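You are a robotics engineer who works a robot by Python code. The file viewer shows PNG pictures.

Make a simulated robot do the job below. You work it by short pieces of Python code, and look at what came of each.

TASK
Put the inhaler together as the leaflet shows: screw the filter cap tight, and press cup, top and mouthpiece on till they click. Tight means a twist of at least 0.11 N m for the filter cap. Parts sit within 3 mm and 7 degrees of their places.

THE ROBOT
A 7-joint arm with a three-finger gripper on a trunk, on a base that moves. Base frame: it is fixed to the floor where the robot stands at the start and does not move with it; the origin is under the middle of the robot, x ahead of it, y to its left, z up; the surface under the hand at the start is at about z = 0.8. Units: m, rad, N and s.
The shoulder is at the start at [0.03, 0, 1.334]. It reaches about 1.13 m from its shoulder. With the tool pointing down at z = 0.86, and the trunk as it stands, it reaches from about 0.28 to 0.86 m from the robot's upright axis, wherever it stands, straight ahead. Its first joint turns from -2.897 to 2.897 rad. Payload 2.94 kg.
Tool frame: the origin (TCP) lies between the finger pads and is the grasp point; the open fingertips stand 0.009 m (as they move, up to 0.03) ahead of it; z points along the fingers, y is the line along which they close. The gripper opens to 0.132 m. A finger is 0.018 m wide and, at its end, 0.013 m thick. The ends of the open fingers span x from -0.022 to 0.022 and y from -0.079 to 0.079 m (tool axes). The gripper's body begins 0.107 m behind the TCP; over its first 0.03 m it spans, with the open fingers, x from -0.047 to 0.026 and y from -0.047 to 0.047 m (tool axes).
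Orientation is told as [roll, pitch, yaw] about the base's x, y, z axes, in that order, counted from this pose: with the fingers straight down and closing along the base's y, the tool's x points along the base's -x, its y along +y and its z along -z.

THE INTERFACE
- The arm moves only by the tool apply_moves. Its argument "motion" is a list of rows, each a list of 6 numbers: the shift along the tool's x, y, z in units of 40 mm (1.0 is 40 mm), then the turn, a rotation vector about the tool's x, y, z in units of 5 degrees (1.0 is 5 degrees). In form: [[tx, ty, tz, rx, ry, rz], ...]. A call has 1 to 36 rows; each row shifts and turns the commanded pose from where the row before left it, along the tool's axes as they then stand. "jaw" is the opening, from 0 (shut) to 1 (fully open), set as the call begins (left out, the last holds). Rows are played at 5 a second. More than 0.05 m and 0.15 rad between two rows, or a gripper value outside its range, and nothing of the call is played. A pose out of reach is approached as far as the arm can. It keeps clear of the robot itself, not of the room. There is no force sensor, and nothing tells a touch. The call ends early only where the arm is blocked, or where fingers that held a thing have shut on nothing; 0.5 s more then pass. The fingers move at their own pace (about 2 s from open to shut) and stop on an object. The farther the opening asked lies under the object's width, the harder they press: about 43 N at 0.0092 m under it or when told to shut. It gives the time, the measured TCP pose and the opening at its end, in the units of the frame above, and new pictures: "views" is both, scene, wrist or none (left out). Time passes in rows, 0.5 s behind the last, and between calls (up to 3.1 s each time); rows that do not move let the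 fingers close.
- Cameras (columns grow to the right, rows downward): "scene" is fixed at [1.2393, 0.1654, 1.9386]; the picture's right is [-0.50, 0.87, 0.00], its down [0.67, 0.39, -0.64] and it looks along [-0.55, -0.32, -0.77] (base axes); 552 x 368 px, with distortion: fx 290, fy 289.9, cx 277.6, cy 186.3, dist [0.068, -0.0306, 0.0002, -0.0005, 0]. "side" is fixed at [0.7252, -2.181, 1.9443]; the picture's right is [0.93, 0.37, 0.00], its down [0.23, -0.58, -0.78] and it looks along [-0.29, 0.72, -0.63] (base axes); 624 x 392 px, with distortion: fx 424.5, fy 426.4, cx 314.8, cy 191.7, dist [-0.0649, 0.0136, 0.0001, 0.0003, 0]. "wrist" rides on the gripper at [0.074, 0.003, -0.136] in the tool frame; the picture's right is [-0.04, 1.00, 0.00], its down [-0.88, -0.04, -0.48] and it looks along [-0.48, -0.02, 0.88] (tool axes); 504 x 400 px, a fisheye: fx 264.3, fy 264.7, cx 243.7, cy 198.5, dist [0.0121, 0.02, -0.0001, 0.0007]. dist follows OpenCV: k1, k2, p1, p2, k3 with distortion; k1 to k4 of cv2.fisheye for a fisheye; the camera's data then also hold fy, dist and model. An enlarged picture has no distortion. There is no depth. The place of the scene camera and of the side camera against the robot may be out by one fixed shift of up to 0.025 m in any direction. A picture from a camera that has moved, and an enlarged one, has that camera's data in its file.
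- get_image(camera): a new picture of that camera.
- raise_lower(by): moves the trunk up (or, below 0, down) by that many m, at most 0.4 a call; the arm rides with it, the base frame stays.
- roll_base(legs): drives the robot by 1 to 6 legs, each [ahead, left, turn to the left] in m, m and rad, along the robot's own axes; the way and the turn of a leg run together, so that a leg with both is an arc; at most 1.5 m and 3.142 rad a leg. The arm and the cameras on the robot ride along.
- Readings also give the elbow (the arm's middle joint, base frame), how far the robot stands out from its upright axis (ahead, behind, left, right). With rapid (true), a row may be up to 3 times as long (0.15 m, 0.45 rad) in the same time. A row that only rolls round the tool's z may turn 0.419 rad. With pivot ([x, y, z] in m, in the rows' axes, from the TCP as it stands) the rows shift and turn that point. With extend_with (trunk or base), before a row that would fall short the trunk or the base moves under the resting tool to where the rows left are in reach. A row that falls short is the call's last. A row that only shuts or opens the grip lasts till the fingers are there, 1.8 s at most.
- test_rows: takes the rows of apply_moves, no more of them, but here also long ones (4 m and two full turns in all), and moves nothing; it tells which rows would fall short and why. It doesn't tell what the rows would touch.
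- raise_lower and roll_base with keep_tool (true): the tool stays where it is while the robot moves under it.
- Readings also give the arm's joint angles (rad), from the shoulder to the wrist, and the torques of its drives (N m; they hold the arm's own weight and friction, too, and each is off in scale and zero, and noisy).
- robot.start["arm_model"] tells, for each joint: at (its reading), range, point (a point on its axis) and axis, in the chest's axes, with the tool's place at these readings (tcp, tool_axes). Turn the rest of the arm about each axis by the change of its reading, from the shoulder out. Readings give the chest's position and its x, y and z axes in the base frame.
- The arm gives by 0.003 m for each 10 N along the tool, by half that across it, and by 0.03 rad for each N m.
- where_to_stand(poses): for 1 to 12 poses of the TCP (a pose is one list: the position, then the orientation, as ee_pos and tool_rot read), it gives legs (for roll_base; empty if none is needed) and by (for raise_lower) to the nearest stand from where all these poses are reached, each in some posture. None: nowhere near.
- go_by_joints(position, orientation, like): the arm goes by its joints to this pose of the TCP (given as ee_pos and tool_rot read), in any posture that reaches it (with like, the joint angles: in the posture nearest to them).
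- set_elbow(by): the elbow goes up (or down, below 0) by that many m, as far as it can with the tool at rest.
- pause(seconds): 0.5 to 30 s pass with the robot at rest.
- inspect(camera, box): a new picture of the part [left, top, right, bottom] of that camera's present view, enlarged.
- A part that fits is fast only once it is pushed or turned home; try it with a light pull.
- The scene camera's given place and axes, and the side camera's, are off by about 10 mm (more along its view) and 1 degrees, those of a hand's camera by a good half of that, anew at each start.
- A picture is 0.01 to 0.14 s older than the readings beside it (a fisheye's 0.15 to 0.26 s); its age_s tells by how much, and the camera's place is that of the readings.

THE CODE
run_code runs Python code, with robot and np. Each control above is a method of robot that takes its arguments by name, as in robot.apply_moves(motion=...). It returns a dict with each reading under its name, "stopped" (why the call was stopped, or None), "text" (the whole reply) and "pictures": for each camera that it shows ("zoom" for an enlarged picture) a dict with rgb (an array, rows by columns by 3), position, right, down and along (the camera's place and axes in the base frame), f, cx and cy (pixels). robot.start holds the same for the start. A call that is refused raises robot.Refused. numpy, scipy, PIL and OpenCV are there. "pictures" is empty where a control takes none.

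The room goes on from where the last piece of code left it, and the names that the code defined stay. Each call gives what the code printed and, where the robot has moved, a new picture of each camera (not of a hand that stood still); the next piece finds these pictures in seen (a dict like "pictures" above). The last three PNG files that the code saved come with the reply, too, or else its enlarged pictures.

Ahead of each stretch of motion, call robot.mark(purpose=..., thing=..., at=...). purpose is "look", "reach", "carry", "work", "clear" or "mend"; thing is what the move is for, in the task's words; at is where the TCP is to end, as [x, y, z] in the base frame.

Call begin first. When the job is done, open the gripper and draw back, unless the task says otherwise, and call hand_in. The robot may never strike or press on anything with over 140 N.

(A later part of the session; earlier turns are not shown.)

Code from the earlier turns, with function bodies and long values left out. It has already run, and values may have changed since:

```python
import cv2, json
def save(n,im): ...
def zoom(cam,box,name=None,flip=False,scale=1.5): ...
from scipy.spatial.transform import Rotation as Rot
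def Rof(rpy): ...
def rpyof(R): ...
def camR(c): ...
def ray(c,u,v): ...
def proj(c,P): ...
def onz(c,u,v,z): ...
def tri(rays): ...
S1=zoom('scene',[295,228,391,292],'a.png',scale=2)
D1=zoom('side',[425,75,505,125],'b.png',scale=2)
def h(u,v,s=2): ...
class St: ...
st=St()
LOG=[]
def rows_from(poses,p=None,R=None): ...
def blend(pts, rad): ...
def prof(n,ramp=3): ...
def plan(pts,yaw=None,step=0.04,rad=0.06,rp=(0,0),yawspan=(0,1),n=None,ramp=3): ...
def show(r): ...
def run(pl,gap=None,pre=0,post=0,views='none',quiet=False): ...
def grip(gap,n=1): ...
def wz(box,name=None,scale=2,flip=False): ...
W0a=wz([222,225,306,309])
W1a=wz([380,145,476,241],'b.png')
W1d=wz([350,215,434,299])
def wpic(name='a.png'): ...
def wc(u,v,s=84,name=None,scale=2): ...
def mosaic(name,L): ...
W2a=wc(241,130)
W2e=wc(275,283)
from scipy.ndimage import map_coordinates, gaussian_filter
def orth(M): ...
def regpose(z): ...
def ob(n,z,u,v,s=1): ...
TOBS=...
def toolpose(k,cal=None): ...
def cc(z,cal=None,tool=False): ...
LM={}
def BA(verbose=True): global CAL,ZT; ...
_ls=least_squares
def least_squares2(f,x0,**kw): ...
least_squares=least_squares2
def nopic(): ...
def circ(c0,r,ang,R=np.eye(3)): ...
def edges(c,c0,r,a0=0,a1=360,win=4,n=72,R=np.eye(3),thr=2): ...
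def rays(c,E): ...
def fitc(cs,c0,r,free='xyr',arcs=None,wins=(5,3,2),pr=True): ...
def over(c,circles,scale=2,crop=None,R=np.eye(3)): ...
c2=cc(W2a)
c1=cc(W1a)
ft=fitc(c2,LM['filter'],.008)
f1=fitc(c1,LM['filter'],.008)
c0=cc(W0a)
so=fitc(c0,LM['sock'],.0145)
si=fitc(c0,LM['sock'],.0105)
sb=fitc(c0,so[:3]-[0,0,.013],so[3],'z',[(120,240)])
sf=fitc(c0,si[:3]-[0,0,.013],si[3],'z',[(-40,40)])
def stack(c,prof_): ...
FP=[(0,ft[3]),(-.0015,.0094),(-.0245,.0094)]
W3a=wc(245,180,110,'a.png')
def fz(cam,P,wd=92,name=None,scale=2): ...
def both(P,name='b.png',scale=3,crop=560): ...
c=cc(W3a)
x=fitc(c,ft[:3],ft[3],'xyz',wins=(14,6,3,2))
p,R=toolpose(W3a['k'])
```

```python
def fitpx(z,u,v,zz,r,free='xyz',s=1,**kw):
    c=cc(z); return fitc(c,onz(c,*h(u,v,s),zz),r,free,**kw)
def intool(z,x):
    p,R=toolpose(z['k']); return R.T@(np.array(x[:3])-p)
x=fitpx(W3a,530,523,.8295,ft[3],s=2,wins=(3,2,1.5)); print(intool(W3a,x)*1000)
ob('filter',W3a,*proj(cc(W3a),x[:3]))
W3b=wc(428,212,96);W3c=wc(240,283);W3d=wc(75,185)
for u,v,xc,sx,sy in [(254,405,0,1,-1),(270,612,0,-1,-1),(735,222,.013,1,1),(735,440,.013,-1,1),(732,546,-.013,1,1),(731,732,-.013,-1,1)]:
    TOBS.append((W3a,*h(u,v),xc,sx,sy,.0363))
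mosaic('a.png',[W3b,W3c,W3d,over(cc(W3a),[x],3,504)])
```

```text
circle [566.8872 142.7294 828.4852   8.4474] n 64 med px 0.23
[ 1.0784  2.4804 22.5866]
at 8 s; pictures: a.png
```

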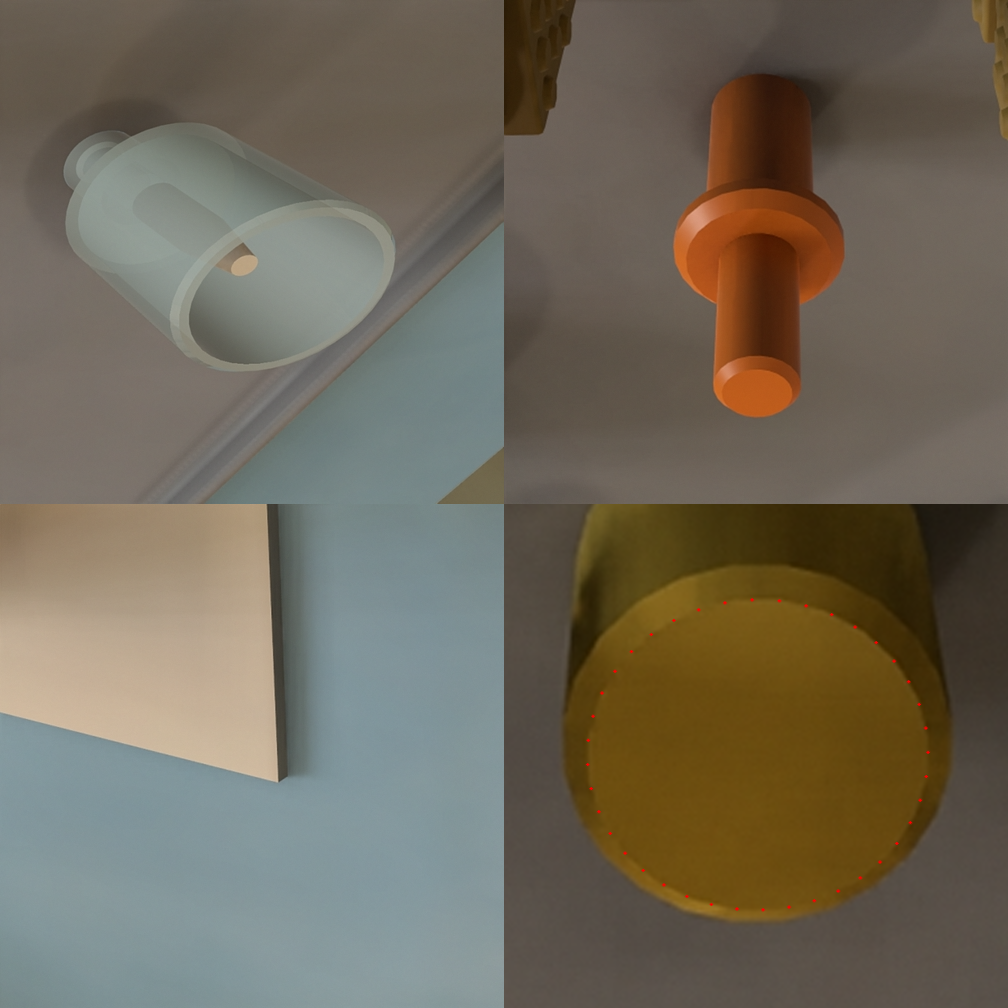

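```python
ob('jet',W3b,244,264.5);ob('orange',W3c,757.5-504,393);ob('baseL',W3d,279,781.5-504)
BA()
print(intool(W3a,LM['filter'])*1000, toolpose(3)[0]-st.p, rpyof(toolpose(3)[1])); nopic()
```

```text
tool wrist 2 [ 1.1175 -2.8479]
tool wrist 2 [-2.2603  0.5534]
tool wrist 2 [-1.0509  7.6525]
tool side 2 [-2.4598 -0.2012]
tool wrist 3 [-0.7506  2.6552]
cost 26.266183751085226 95 zt 0.029493059324290784 0.0013231832658748323 hw 0.008645163962583965
scene [ 0.0212  0.0287 -0.0089 -0.0159 -0.0066 -0.0285] [0.0052 0.0044 0.0044 0.003  0.005  0.0028]
side [ 0.0131  0.002  -0.0064 -0.0015 -0.0051  0.002 ] [0.0048 0.0055 0.0063 0.0024 0.004  0.0024]
wrist [-0.0003 -0.0015  0.0002 -0.0035  0.0039 -0.005 ] [0.0007 0.0004 0.0012 0.0024 0.0039 0.0024]
0 [-0.      0.0005  0.0005  0.0002  0.0004 -0.0013]
1 [-0.     -0.0008 -0.0011 -0.0018 -0.0026  0.0013]
2 [-0.0002  0.0011 -0.0001  0.0007  0.0025  0.0017]
3 [ 0.0002 -0.0007  0.0006  0.0008  0.0002 -0.0013]
baseL [ 0.579  -0.0151  0.8005] [0.893  0.7626 1.3761]
baseR [ 0.4389 -0.4102  0.8023] [1.7363 1.421  1.6681]
cap [0.7222 0.0555 0.8363] [0.9002 0.8649 1.619 ]
cup [0.5894 0.2795 0.8603] [0.7949 0.8595 1.599 ]
filter [0.5674 0.142  0.8286] [0.7184 0.6517 1.4481]
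jet [0.5901 0.2798 0.8508] [0.7977 0.8644 1.5755]
leafL [ 0.5391 -0.0002  1.0626] [0.7101 0.7528 1.3881]
leafR [ 0.3982 -0.3961  1.0633] [0.8245 0.7625 1.2266]
mouth [0.8191 0.2059 0.8392] [0.991  0.9808 1.7937]
noz [ 0.66   -0.2972  0.8999] [1.1252 0.7988 1.5472]
orange [0.6596 0.1325 0.8588] [0.737  0.6756 1.4536]
sock [ 0.6379 -0.3908  0.8965] [1.2665 0.8087 1.5584]
top [0.801  0.0601 0.8552] [0.9111 0.8949 1.7234]
[ 0.7732  2.4082 23.1536] [ 0.0002 -0.0004  0.0012] [-0.0026 -0.0006 -0.0027]
at 8 s; pictures: a.png
```

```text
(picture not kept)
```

```python
def tl(d): return st.p+st.R@(np.array(d,float)/1000)
r=run(plan([tl([0.7,2.0,2.5])],n=1),gap=0.015,post=3)
W4a=wc(245,180,110,'a.png')
x=fitpx(W4a,505,512,.8286,ft[3],s=2,wins=(5,3,2,1.5)); print(intool(W4a,x)*1000)
save('a.png',over(cc(W4a),[x],2)); _=both(LM['filter'])
```

```text
t 9.3 stopped None 
 pos [0.5651, 0.1421, 0.8504] rot [-0.003, 0.002, -0.003] gap 0.0188 
 cmd [0.5673 0.142  0.848 ] [0. 0. 0.] err mm [-2.2  0.1  2.4] 
 q [-0.26, 0.75, 0.621, 1.45, -0.007, 0.316, 0.269] tau [0.18, -30.26, -19.15, -5.55, -0.14, -0.14, 0.02] trunk [-0.397, 0.143]
  circle [563.0179 143.2199 831.6085   8.4474] n 13 med px 0.17
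[ 3.2882  1.0049 18.966 ]
at 9 s; pictures: scene, wrist, side, a.png, b.png
```

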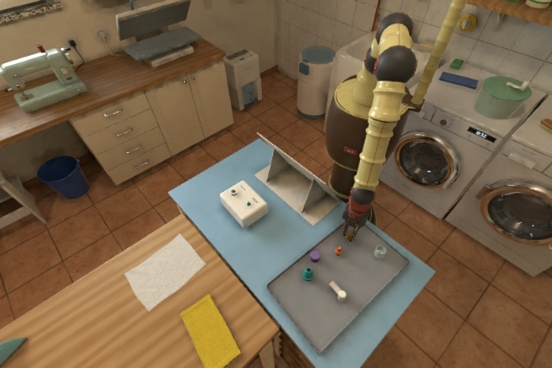

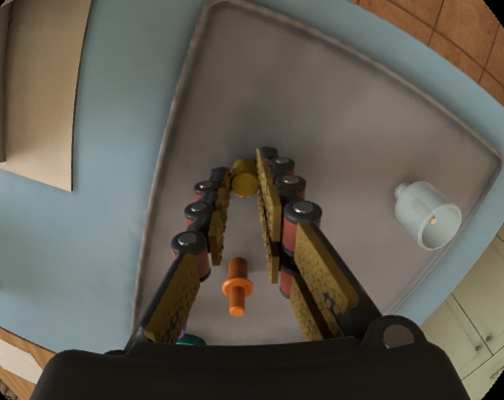

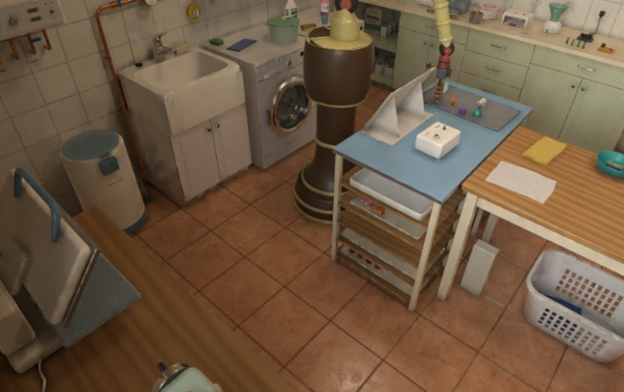

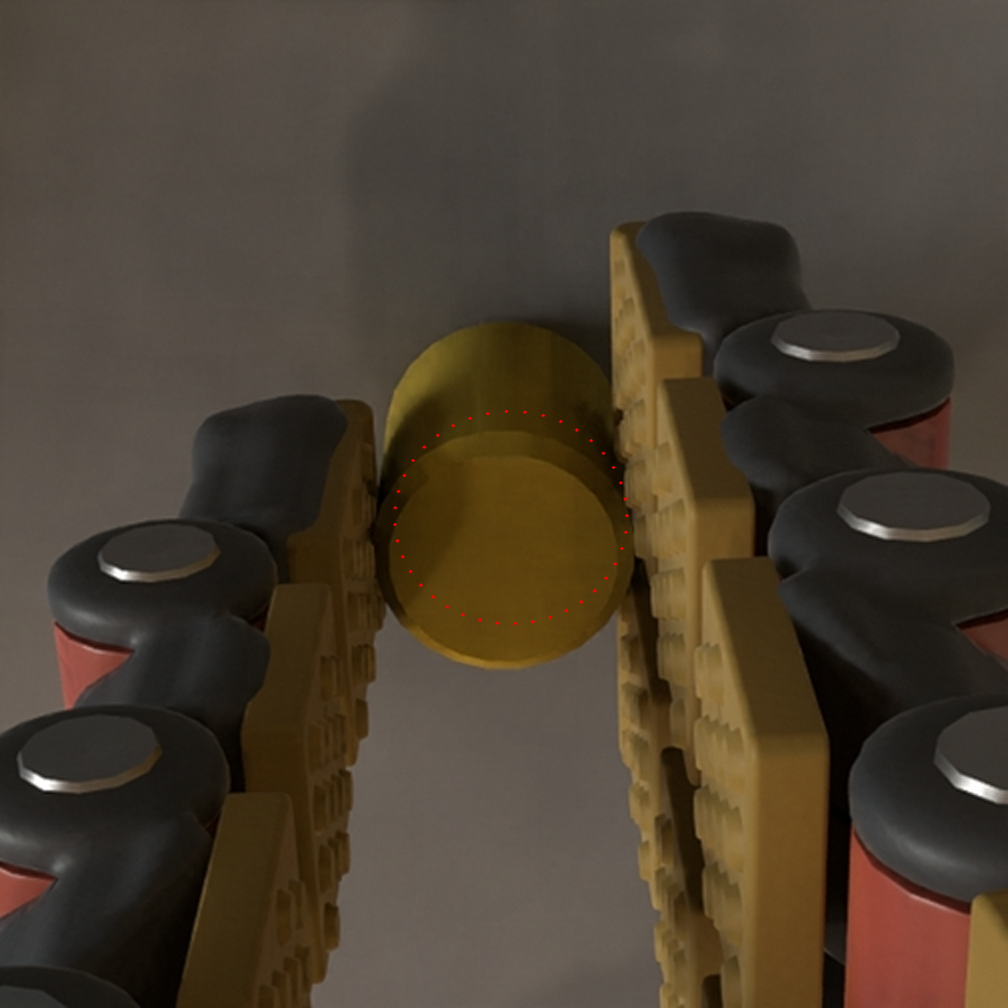

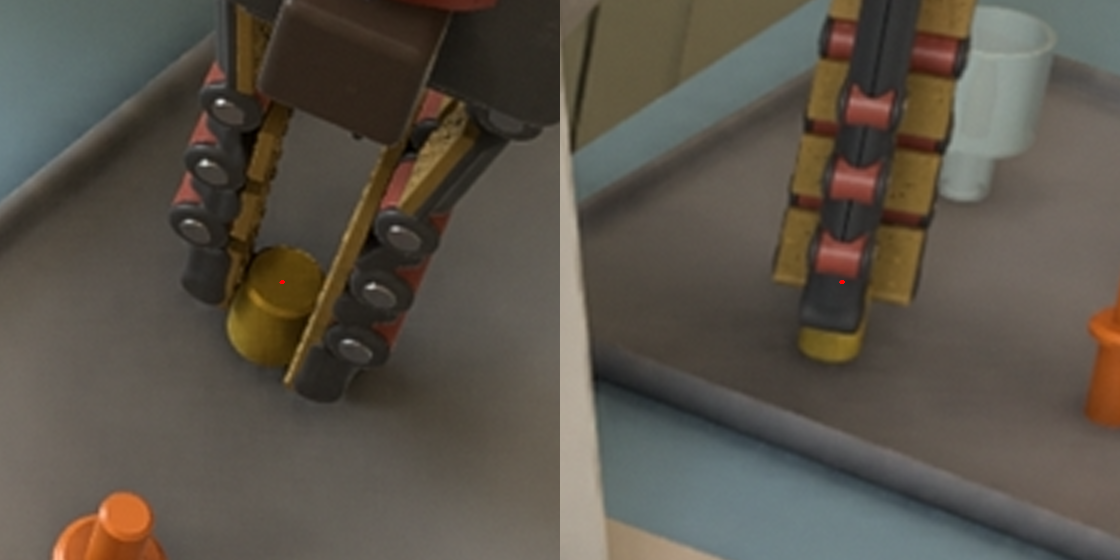

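```python
x=fitpx(W4a,505,558,.8286,ft[3],s=2,wins=(3,2,1.5)); fin=intool(W4a,x); print(fin*1000)
robot.mark(purpose='carry',thing='filter',at=[0.638,-0.391,0.931])
pl=plan([(0.5675,0.142,0.96),(0.71,0.03,0.99),(0.66,-0.3,0.99),(0.638,-0.391,0.985),(0.638,-0.391,0.955)],step=0.045,rad=[.05,.08,.05,.02])
print(len(pl[0])); print(np.array([p for p,_ in pl[0]]))
r=run(pl); w=wpic(None)
W5a=wc(245,165,100,'a.png'); G9,G10=both(LM['sock'])
```

```text
circle [566.7986 142.5385 830.4407   8.4474] n 62 med px 0.23
[-0.4959  0.3375 20.1306]
19
[[ 0.5673  0.142   0.8582]
 [ 0.5674  0.142   0.8829]
 [ 0.5681  0.1415  0.9222]
 [ 0.5852  0.1281  0.9585]
 [ 0.6179  0.1024  0.9706]
 [ 0.6517  0.0757  0.9777]
 [ 0.6805  0.0437  0.9841]
 [ 0.697   0.0038  0.9883]
 [ 0.6992 -0.0396  0.9899]
 [ 0.6929 -0.0828  0.99  ]
 [ 0.6864 -0.126   0.99  ]
 [ 0.6798 -0.1692  0.99  ]
 [ 0.6733 -0.2123  0.99  ]
 [ 0.6667 -0.2555  0.99  ]
 [ 0.6592 -0.2985  0.9894]
 [ 0.65   -0.3412  0.9877]
 [ 0.6409 -0.3792  0.9847]
 [ 0.638  -0.391   0.9652]
 [ 0.638  -0.391   0.955 ]]
t 14.2 stopped None 
 pos [0.6375, -0.3898, 0.9554] rot [-0.002, 0.002, -0.003] gap 0.0188 
 cmd [ 0.638 -0.391  0.955] [0. 0. 0.] err mm [-0.5  1.2  0.4] 
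 q [0.571, 0.888, 0.387, 1.108, -0.002, 0.752, -0.567] tau [0.47, -37.48, -23.5, -9.97, -0.24, -0.18, -0.16] trunk [-0.397, 0.143]
mount [ 0.0743  0.003  -0.1369] vs cmd [ 0.0745  0.0047 -0.1374]
at 14 s; pictures: scene, wrist, side, a.png, b.png
```

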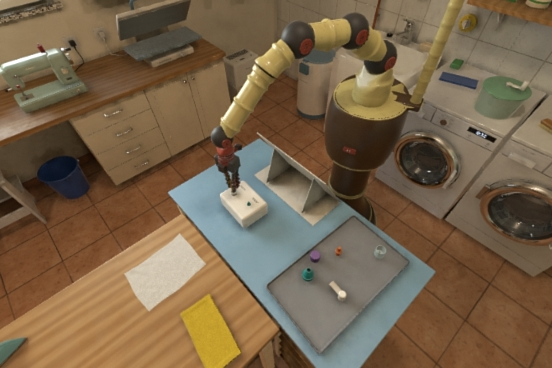

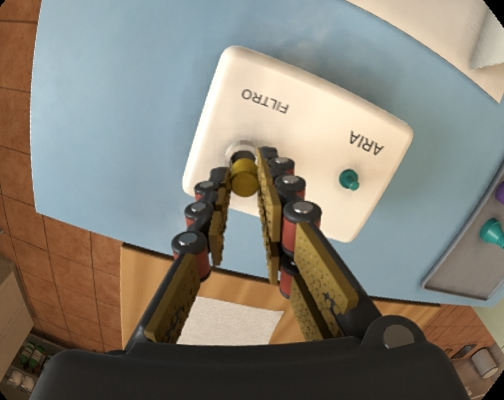

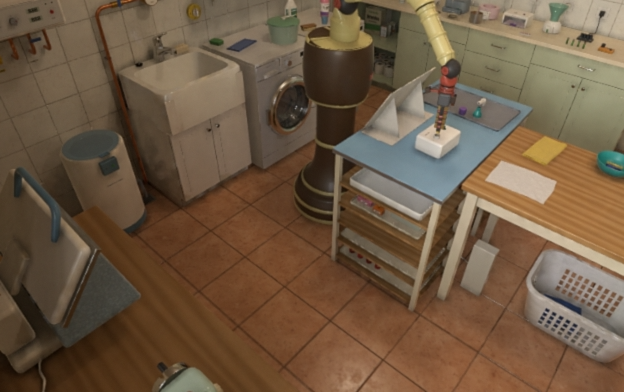

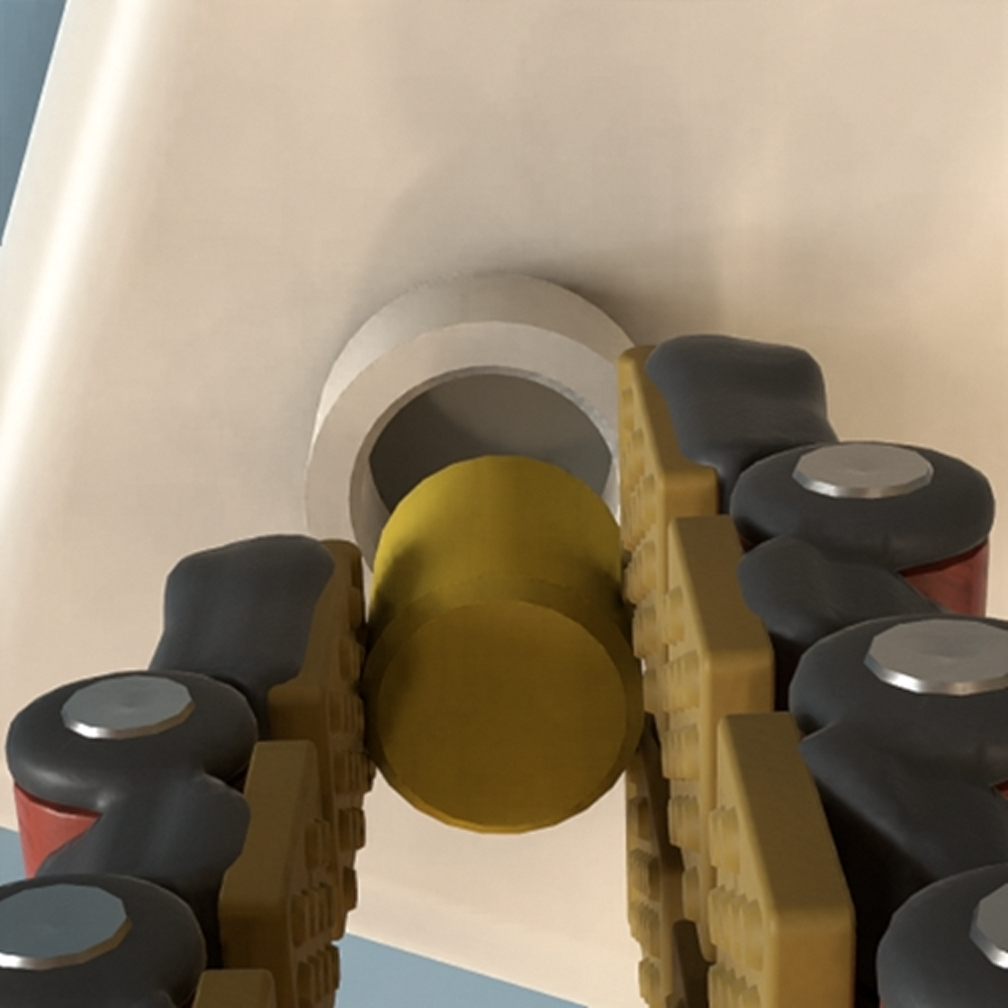

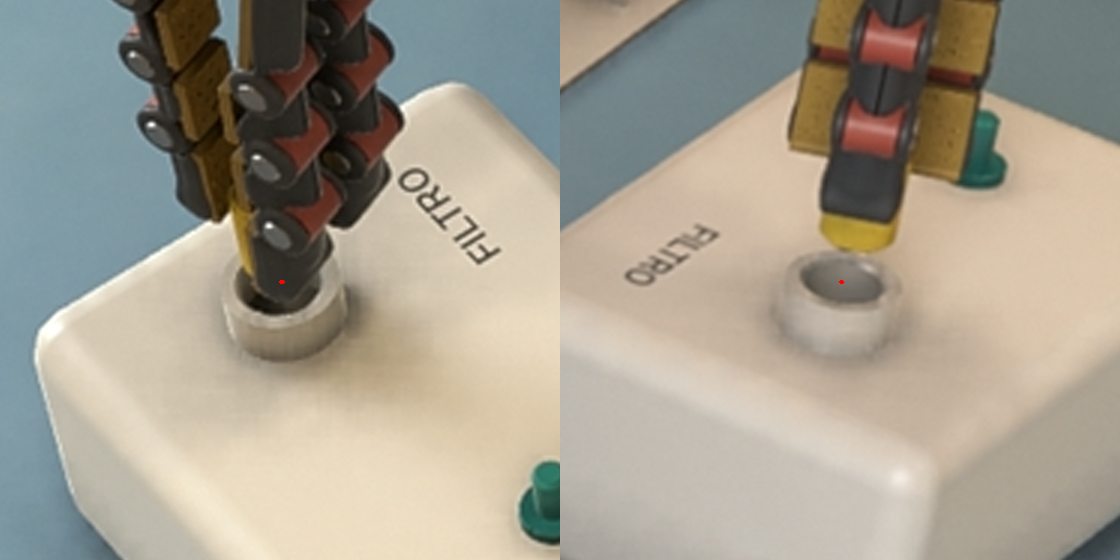

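```python
W5b=wc(356,160,84);W5c=wc(265,100,84);W5d=wz([170,30,420,280]); W5e=wc(480,215,84)
c=cc(W5a)
x=fitpx(W5a,503,714,.935,ft[3],s=2,wins=(3,2,1.5)); fin=intool(W5a,x); print('filter',fin*1000)
s1=fitpx(W5a,484,497,.8965,.0150,s=2,arcs=[(125,275)],wins=(5,3,2)); print(intool(W5a,s1)*1000)
s2=fitc(c,s1[:3],.0113,'xyr',arcs=[(110,285)],wins=(2,2))
fb=fitc(c,x[:3]-[0,0,.024],.0096,'xy',arcs=[(110,250)],wins=(5,3,2)); print(intool(W5a,fb)*1000)
cb=cc(W5b); nz=fitc(cb,LM['noz'],.0035,'xyr',wins=(8,5,3,2))
mosaic('a.png',[over(c,[x,s1,s2,fb],1),over(cb,[nz],2,504),W5c,W5d])
mosaic('b.png',[W5b,W0a,W5e])
```

```text
circle [ 637.7543 -389.7965  935.3743    8.4474] n 64 med px 0.22
filter [-0.6156  0.224  20.4883]
  circle [ 636.8105 -390.4392  897.0061   15.    ] n 69 med px 0.05
[ 0.2669 -0.3326 58.8593]
  circle [ 636.8011 -390.4402  897.0061   11.4526] n 69 med px 0.03
  circle [ 637.3031 -389.6545  911.3743    9.6   ] n 72 med px 0.26
[-0.2012  0.4203 44.4886]
  circle [ 659.4128 -296.2825  899.9214    3.5029] n 54 med px 0.31
at 14 s; pictures: a.png, b.png
```

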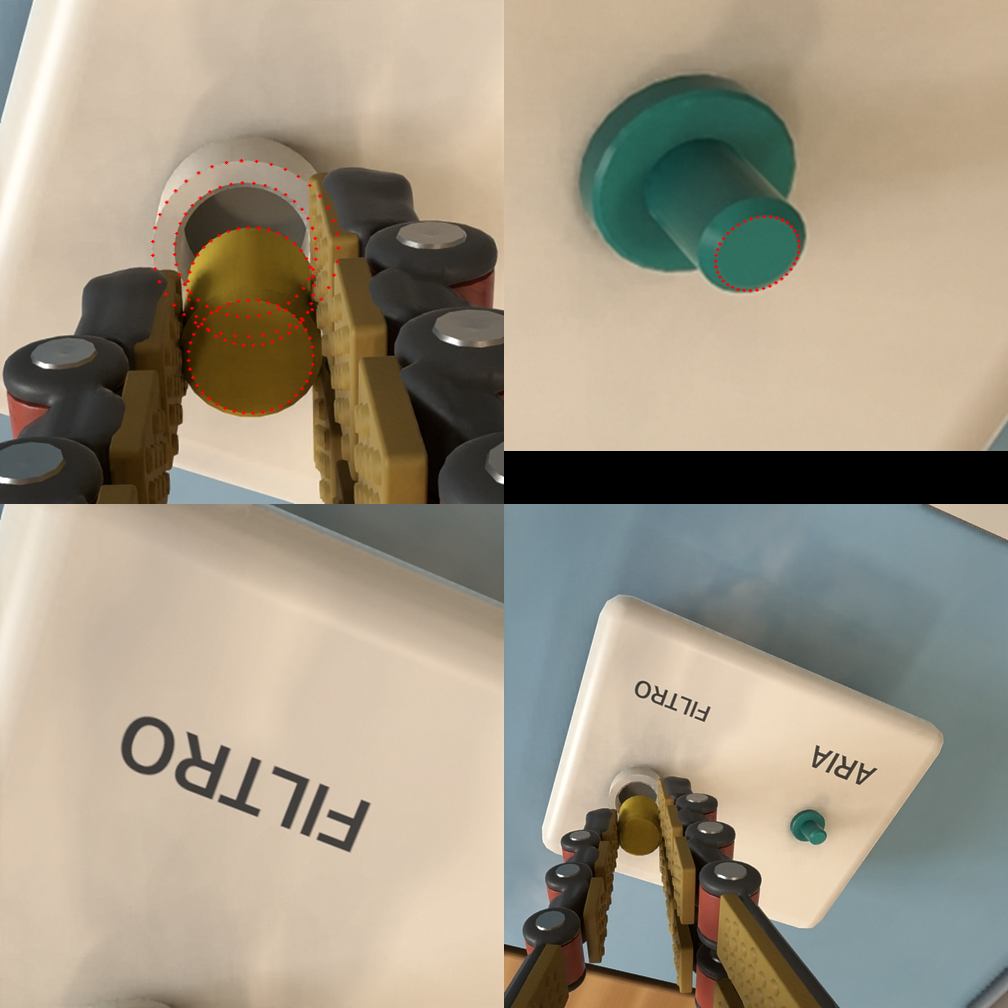

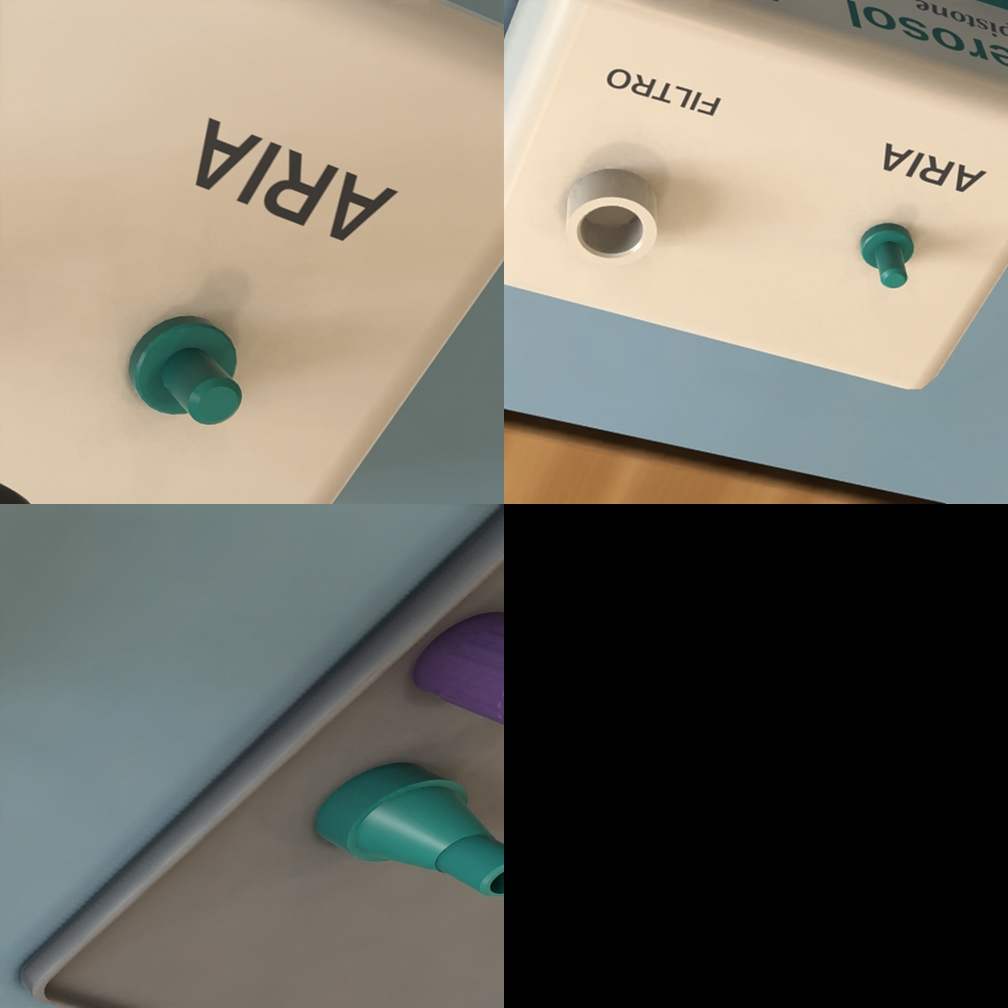

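```python
ob('sock',W5a,*proj(c,s1[:3])); ob('noz',W5b,*proj(cb,nz[:3]))
r=run(plan([tl([0.6,-0.6,6]),tl([0.6,-0.6,26.8])],step=0.008,rad=0.002))
W6a=wc(245,170,100); c=cc(W6a); p,R=toolpose(W6a['k'])
x=fitc(c,p+R@fin,ft[3],'xyz',wins=(3,2,1.5)); print('filter',intool(W6a,x)*1000)
s1=fitc(c,p+R@np.array([-.0003,.0003,.0321]),.015,'xyz',arcs=[(130,230)],wins=(10,5,3,2)); print(intool(W6a,s1)*1000)
save('a.png',over(c,[x,s1],2)); _=both(LM['sock'])
W6b=wc(368,172,84);W6c=wc(268,105,84)
```

```text
t 15.7 stopped None 
 pos [0.6364, -0.3916, 0.9301] rot [-0.003, 0.0, -0.003] gap 0.0188 
 cmd [ 0.6374 -0.3916  0.9282] [0. 0. 0.] err mm [-1.   0.   1.9] 
 q [0.572, 0.929, 0.393, 1.086, -0.003, 0.728, -0.567] tau [-0.9, -36.26, -21.76, -9.79, 0.17, 0.38, -0.15] trunk [-0.397, 0.143]
  circle [ 637.5348 -390.5081  910.7722    8.4474] n 65 med px 0.22
filter [-0.4686  0.2683 19.968 ]
  circle [ 637.4895 -391.0913  896.9934   15.    ] n 61 med px 0.18
[-0.4361 -0.2792 33.7483]
at 16 s; pictures: scene, wrist, side, a.png, b.png
```

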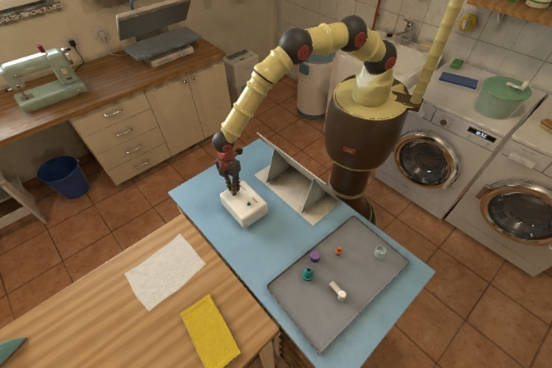

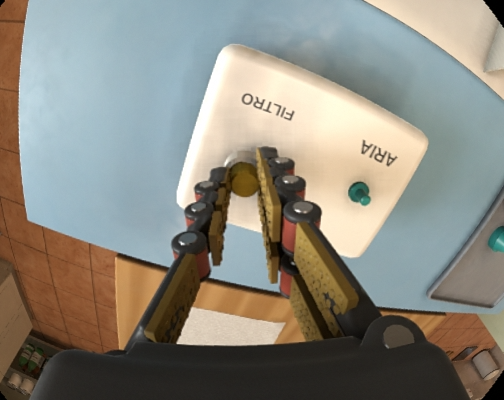

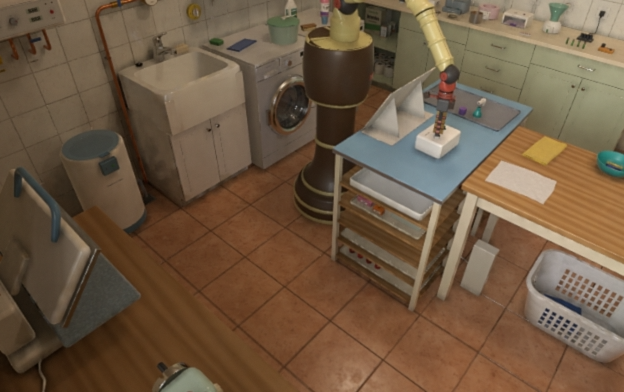

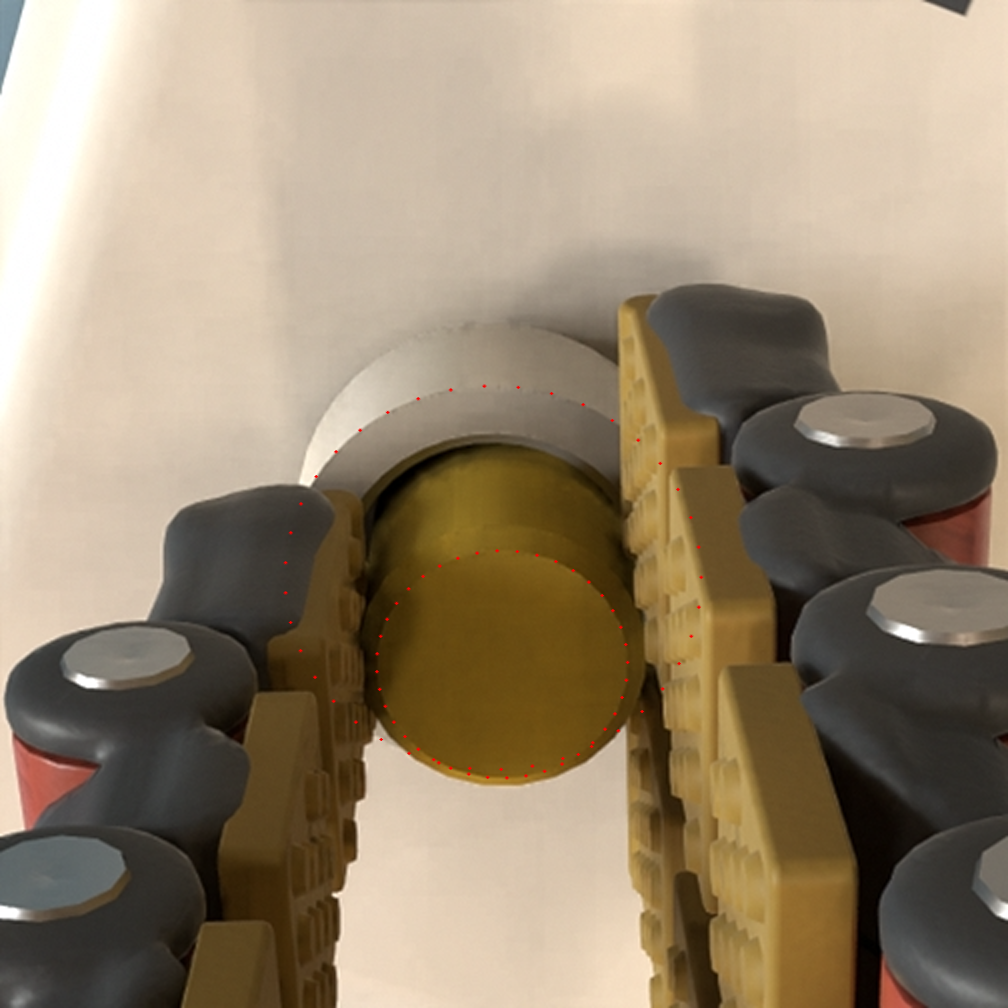

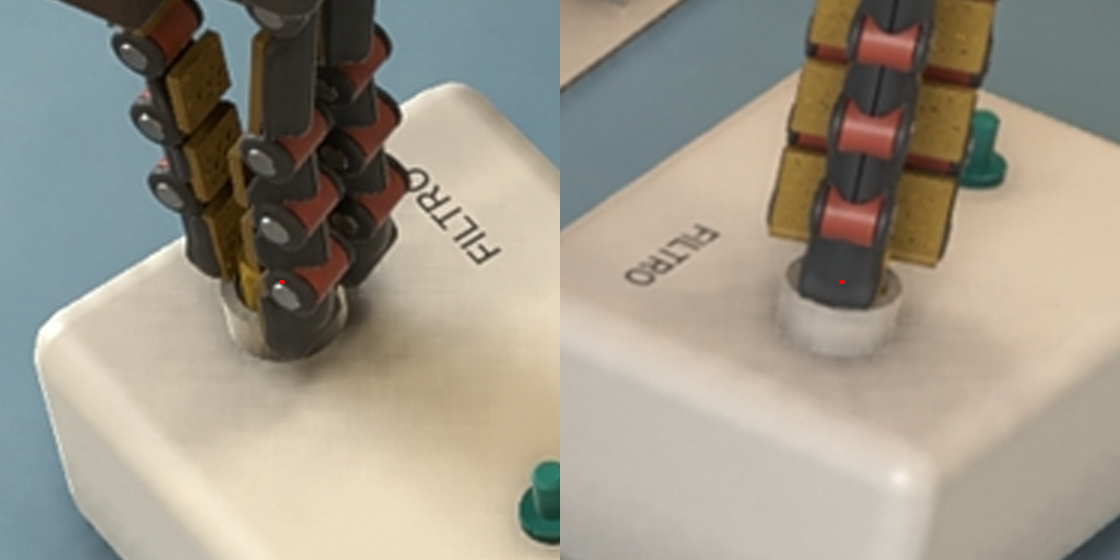

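```python
robot.mark(purpose='clear',thing='filter',at=[0.6374,-0.3916,0.98])
grip(0.034)
robot.mark(purpose='reach',thing='filter cap',at=[0.722,0.0555,0.848])
pl=plan([(0.6374,-0.3916,0.985),(0.70,-0.1,0.985),(0.722,0.0555,0.96),(0.722,0.0555,0.885)],yaw=0.8,step=0.045,rad=[.03,.08,.05],yawspan=(.08,.92))
r=run(pl,gap=0.062); w=wpic(None)
W7a=wc(245,170,110); c=cc(W7a)
ct=fitc(c,LM['cap'],.0195,'xyr',wins=(10,5,3,2)); print(intool(W7a,ct)*1000)
save('a.png',over(c,[ct],2)); G11,G12=both(LM['sock'],scale=5)
```

```text
t 17.0 stopped None 
 pos [0.635, -0.3899, 0.93] rot [-0.003, 0.002, -0.003] gap 0.0341 
 cmd [ 0.6374 -0.3916  0.9282] [0. 0. 0.] err mm [-2.4  1.7  1.8] 
 q [0.572, 0.93, 0.393, 1.084, -0.003, 0.728, -0.567] tau [0.11, -36.58, -23.25, -9.99, -0.05, -0.15, -0.26] trunk [-0.397, 0.143]
t 20.7 stopped None 
 pos [0.7208, 0.0592, 0.8874] rot [-0.004, 0.002, 0.796] gap 0.0621 
 cmd [0.722  0.0555 0.885 ] [0.  0.  0.8] err mm [-1.2  3.7  2.4] 
 q [-0.086, 0.927, 0.457, 1.119, -0.003, 0.63, -0.707] tau [0.61, -36.02, -22.41, -8.42, -0.03, -0.18, -0.18] trunk [-0.397, 0.143]
mount [ 0.0734  0.0022 -0.1357] vs cmd [ 0.0713  0.0065 -0.1382]
  circle [721.9798  55.0842 836.3262  18.926 ] n 57 med px 0.59
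[ 2.2406 -3.0367 50.9823]
at 21 s; pictures: scene, wrist, side, a.png, b.png
```

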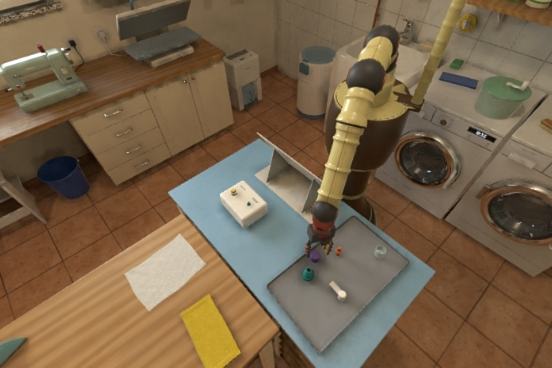

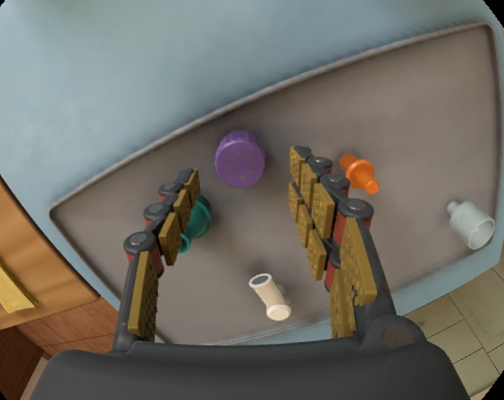

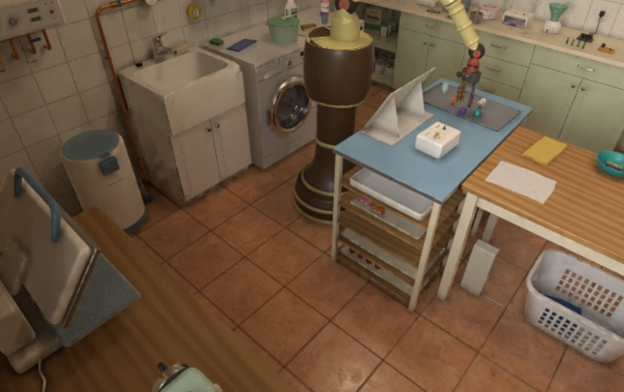

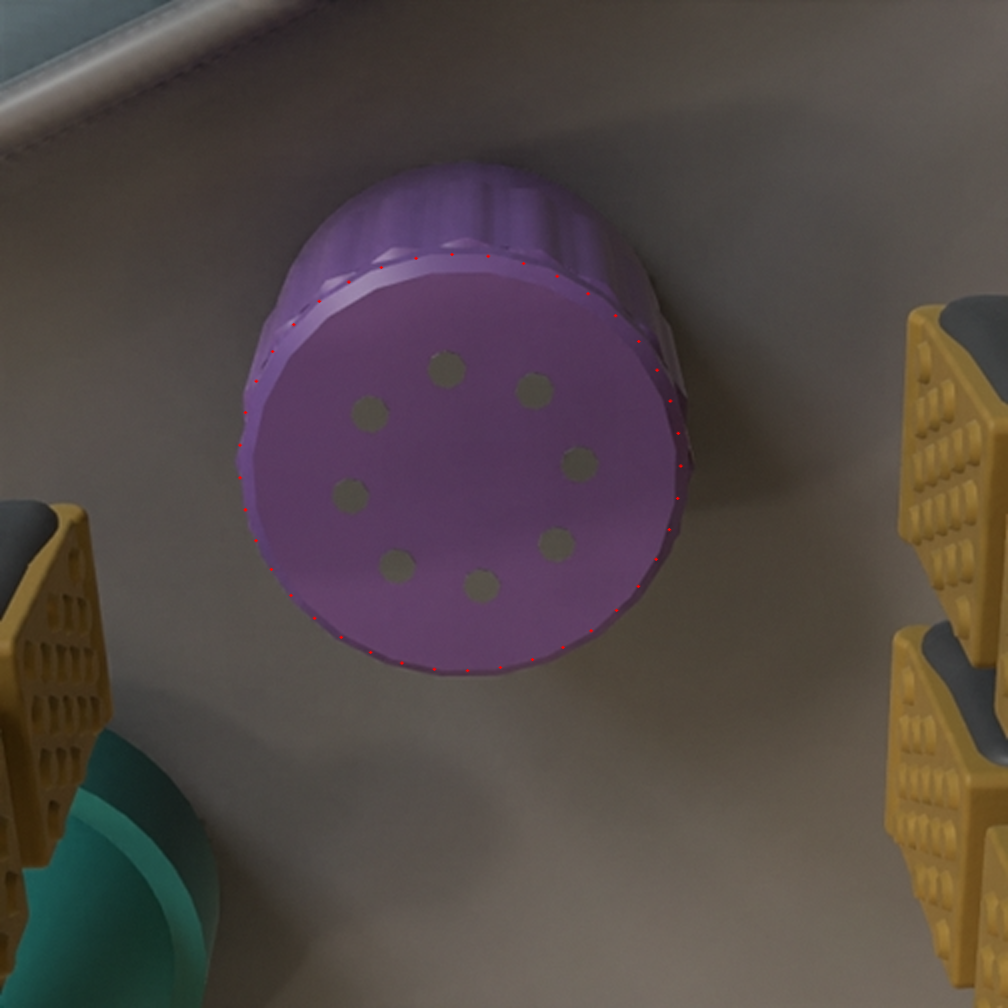

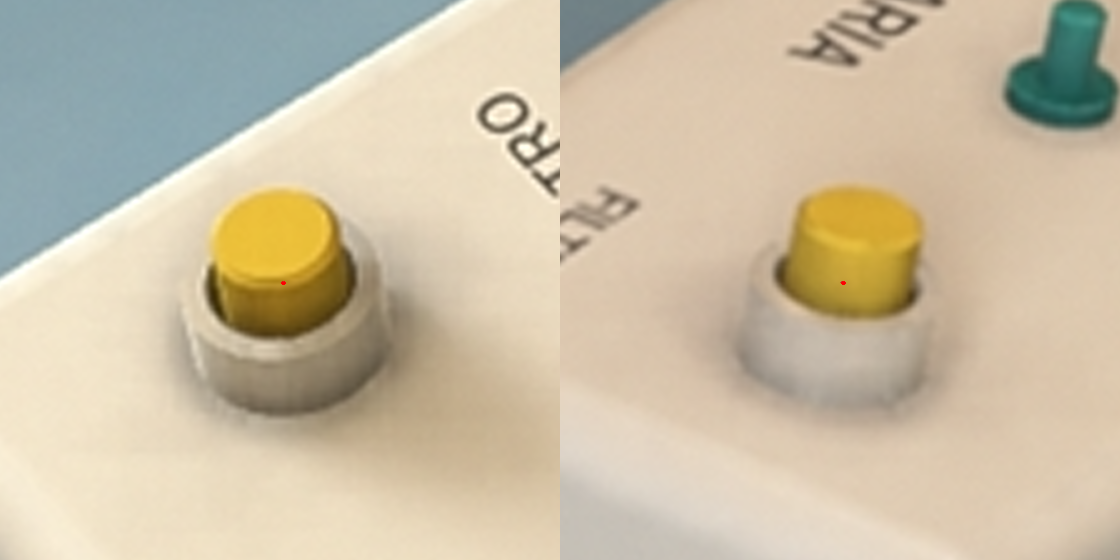

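```python
from scipy import ndimage as ndi
def dots(z):
    im=gaussian_filter(z['rgb'].astype(float),(.7,.7,0)); pur=((im[...,0]+im[...,2])/2-im[...,1])/(im.mean(2)+5)
    m=pur>0.2; lab,n=ndi.label(m); big=lab==(1+np.argmax(ndi.sum(m,lab,range(1,n+1))))
    holes=ndi.binary_fill_holes(big)&~big; lab,n=ndi.label(holes); a=ndi.sum(holes,lab,range(1,n+1))
    idx=[i+1 for i in np.argsort(-a)[:8] if a[i]>60]
    return np.array(ndi.center_of_mass(holes,lab,idx))[:,::-1]
def capfit(z,zz=None,rr=None,tilt=False):
    c=cc(z); E=dots(z); p,R=toolpose(z['k']); z0=zz if zz else p[2]-.01
    P=np.array([onz(c,*e,z0) for e in E]); m=P.mean(0); a=np.arctan2(P[:,1]-m[1],P[:,0]-m[0]); ph=np.angle(np.exp(8j*a).mean())/8; k=np.round((a-ph)/(np.pi/4))
    def f(y):
        C=np.array([y[0],y[1],zz if zz else y[2]]); T=Rot.from_rotvec([y[4],y[5],0]).as_matrix() if tilt else np.eye(3)
        return (proj(c,circ(C,y[2] if zz else rr,y[3]+k*np.pi/4,T))-E).ravel()
    s=_ls(f,[m[0],m[1],.01 if zz else z0,ph]+([0,0] if tilt else []),method='lm'); print('  cap',s.x,len(E),'rms',round(float(np.sqrt(np.mean(s.fun**2))),3)); return s.x
y=capfit(W7a,zz=LM['cap'][2]); ob('cap',W7a,*proj(cc(W7a),np.r_[y[:2],LM['cap'][2]]))
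W7b=wc(360,175);W7c=wc(462,225);W7d=wc(270,297);W7e=wc(195,225)
mosaic('a.png',[W7b,W7c,W7d,W7e])
a=fitc([cc(G11),cc(G12)],LM['sock']+[0,0,.013],.009,'xyzr',wins=(3,2))
```

```text
cap [0.7223 0.0559 0.01   0.1173] 8 rms 0.065
  circle [ 638.2761 -390.1335  907.6371    9.8569] n 128 med px 0.28
at 21 s; pictures: a.png
```

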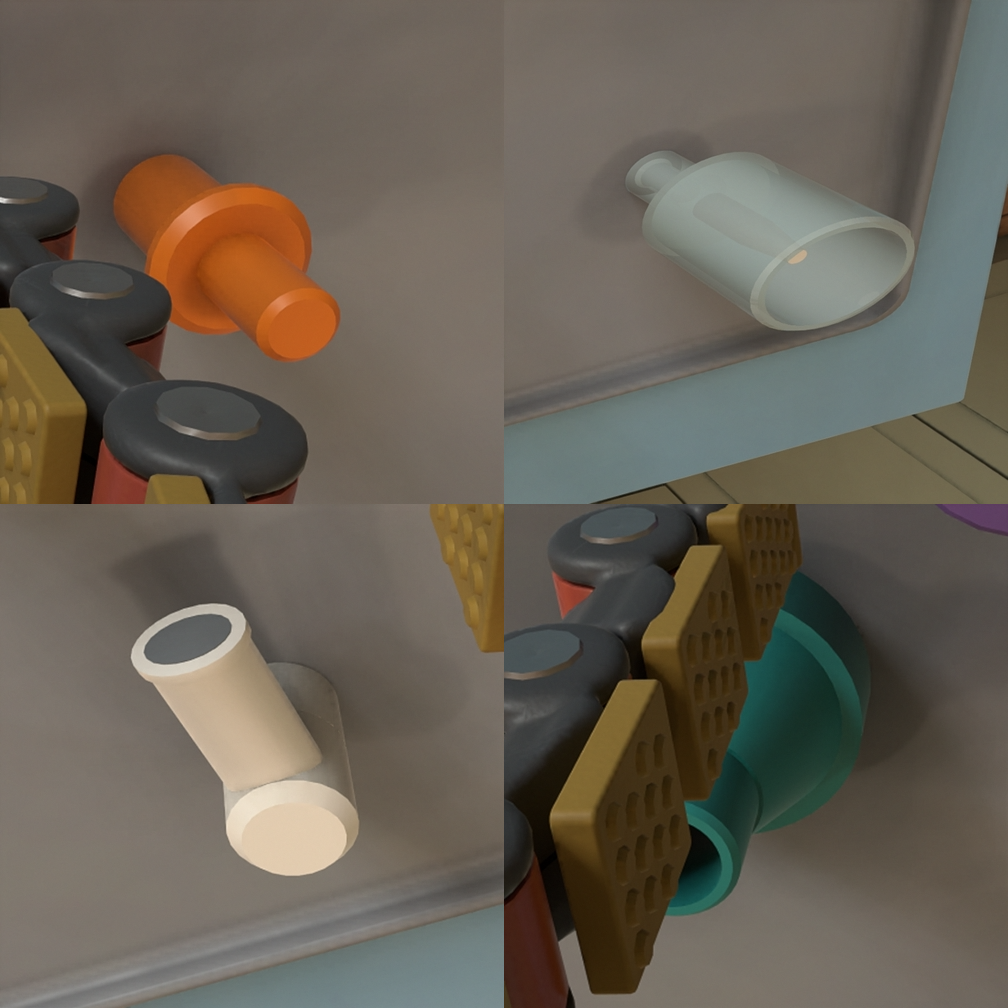

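```python
ob('orange',W7b,304.5,330.5);ob('jet',W7c,796-504,256);ob('mouth',W7d,293.5,839-504)
ob('spout',W7d,188,639.5-504);ob('spout',W2e,133,223);ob('spout',W1d,173,738-504);ob('spout',D1,834,437,2)
BA()
y=capfit(W7a,rr=.010); ci=intool(W7a,y); print(ci*1000)
c=cc(W7a); b=fitc(c,y[:3]-[0,0,.032],.0195,'z',arcs=[(190,260)],wins=(8,4,2))
CP=[(0,.018),(-.002,.0195),(b[2]-y[2],.0195)]
mosaic('a.png',[over(c,stack(y,CP),1),over(cc(D1),stack(y,CP),5,504),over(cc(S1),stack(y,CP),5,504)])
```

```text
mouth wrist 1 [0.12   2.5422]
spout wrist 1 [-0.6438 -1.9011]
tool wrist 2 [ 1.0851 -2.8955]
tool wrist 2 [-2.2     0.5667]
tool wrist 2 [-1.0487  7.5872]
tool side 2 [-2.5679 -0.1422]
tool wrist 3 [-0.7511  2.6008]
cost 31.654822064631038 112 zt 0.029765920399557937 0.0012976484366791579 hw 0.008639314285669471
scene [ 0.0201  0.0281 -0.0086 -0.0157 -0.0074 -0.0293] [0.0044 0.0038 0.0037 0.0027 0.0041 0.0022]
side [ 0.0106  0.0038 -0.0067 -0.0017 -0.0062  0.0015] [0.0043 0.0047 0.0051 0.002  0.0028 0.0018]
wrist [-0.0001 -0.0015  0.0006 -0.0035  0.0027 -0.0051] [0.0005 0.0004 0.0012 0.0019 0.0025 0.0018]
0 [-0.0002  0.0008  0.0003  0.0003  0.0007 -0.0016]
1 [-0.0002 -0.0007 -0.0011 -0.0017 -0.0015  0.0008]
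2 [-0.0004  0.0011  0.0001  0.0007  0.0014  0.0013]
3 [ 0.0003 -0.0006  0.0009  0.0001 -0.0002 -0.0013]
5 [ 0.0005 -0.0002 -0.0001 -0.0002 -0.0001 -0.0001]
8 [-0.     -0.0003 -0.0001  0.0005  0.0007  0.001 ]
baseL [ 0.5791 -0.0149  0.8007] [0.593  0.6536 1.3003]
baseR [ 0.4387 -0.4097  0.8024] [1.2461 1.3023 1.5918]
cap [0.722  0.0555 0.8366] [0.5683 0.5683 1.4053]
cup [0.5894 0.2796 0.8603] [0.6705 0.7388 1.4798]
filter [0.5674 0.142  0.8286] [0.5637 0.5593 1.3585]
jet [0.5902 0.2799 0.8506] [0.6641 0.7148 1.4464]
leafL [ 0.5388 -0.0002  1.0625] [0.6591 0.6876 1.3416]
leafR [ 0.3979 -0.3957  1.0632] [0.6599 0.6574 1.1921]
mouth [0.8192 0.2059 0.8397] [0.7586 0.7433 1.5088]
noz [ 0.6596 -0.2968  0.9002] [0.6793 0.5953 1.2804]
orange [0.6595 0.1326 0.8591] [0.5431 0.542  1.3242]
sock [ 0.6374 -0.3906  0.8966] [0.7417 0.5691 1.3207]
spout [0.7975 0.153  0.8353] [0.7271 0.7016 1.4958]
top [0.8009 0.0601 0.8556] [0.6668 0.6674 1.4537]
  cap [0.7223 0.0557 0.8356 0.1182] 8 rms 0.071
[ 1.2903 -2.6884 51.6145]
  circle [722.3285  55.7356 803.4162  19.5   ] n 69 med px 0.24
at 21 s; pictures: a.png
```

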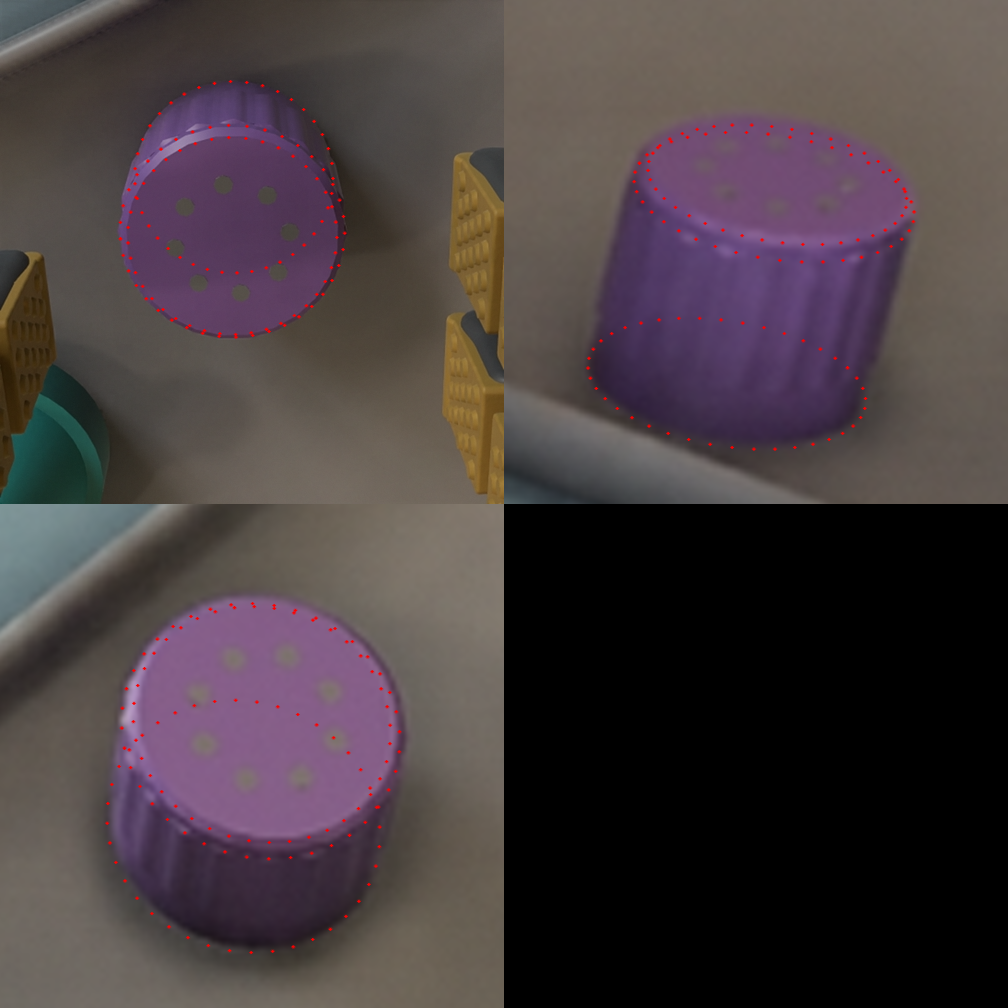

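```python
def sync(z):
    cc(z); p,R=toolpose(z['k']); st.p,st.R=p.copy(),R.copy()
RR=capfit(W7a,zz=LM['cap'][2])[2]
sync(W7a); C=LM['cap']
robot.mark(purpose='reach',thing='filter cap',at=[0.722,0.0555,0.846])
r=run(plan([C+[0,0,.038],C+[0,0,.009]],step=0.02,rad=0.005))
r=grip(0.0335)
W8a=wc(245,185,110); y=capfit(W8a,rr=RR,tilt=True); print(intool(W8a,y)*1000)
save('a.png',W8a['rgb'])
```

```text
cap [0.722  0.0555 0.0099 0.1182] 8 rms 0.071
t 22.0 stopped None 
 pos [0.7231, 0.0566, 0.8465] rot [0.0, -0.003, 0.804] gap 0.0621 
 cmd [0.722  0.0555 0.8456] [0.  0.  0.8] err mm [1.0527 1.1061 0.9471] 
 q [-0.079, 1.009, 0.459, 1.065, 0.002, 0.599, -0.726] tau [0.56, -36.93, -21.15, -8.41, -0.02, -0.12, -0.18] trunk [-0.397, 0.143]
t 24.6 stopped None 
 pos [0.7226, 0.0545, 0.846] rot [-0.003, 0.0, 0.804] gap 0.0377 
 cmd [0.722  0.0555 0.8456] [0.  0.  0.8] err mm [ 0.5527 -0.9939  0.4471] 
 q [-0.077, 1.021, 0.429, 1.087, -0.002, 0.595, -0.724] tau [1.31, -37.23, -21.68, -8.08, -0.25, -0.14, -0.17] trunk [-0.397, 0.143]
  cap [ 0.7154  0.0456  0.8502 -0.1429  0.2412  0.3492] 8 rms 14.843
[10.9945 -0.7702 -4.7523]
at 25 s; pictures: scene, wrist, side, a.png
```

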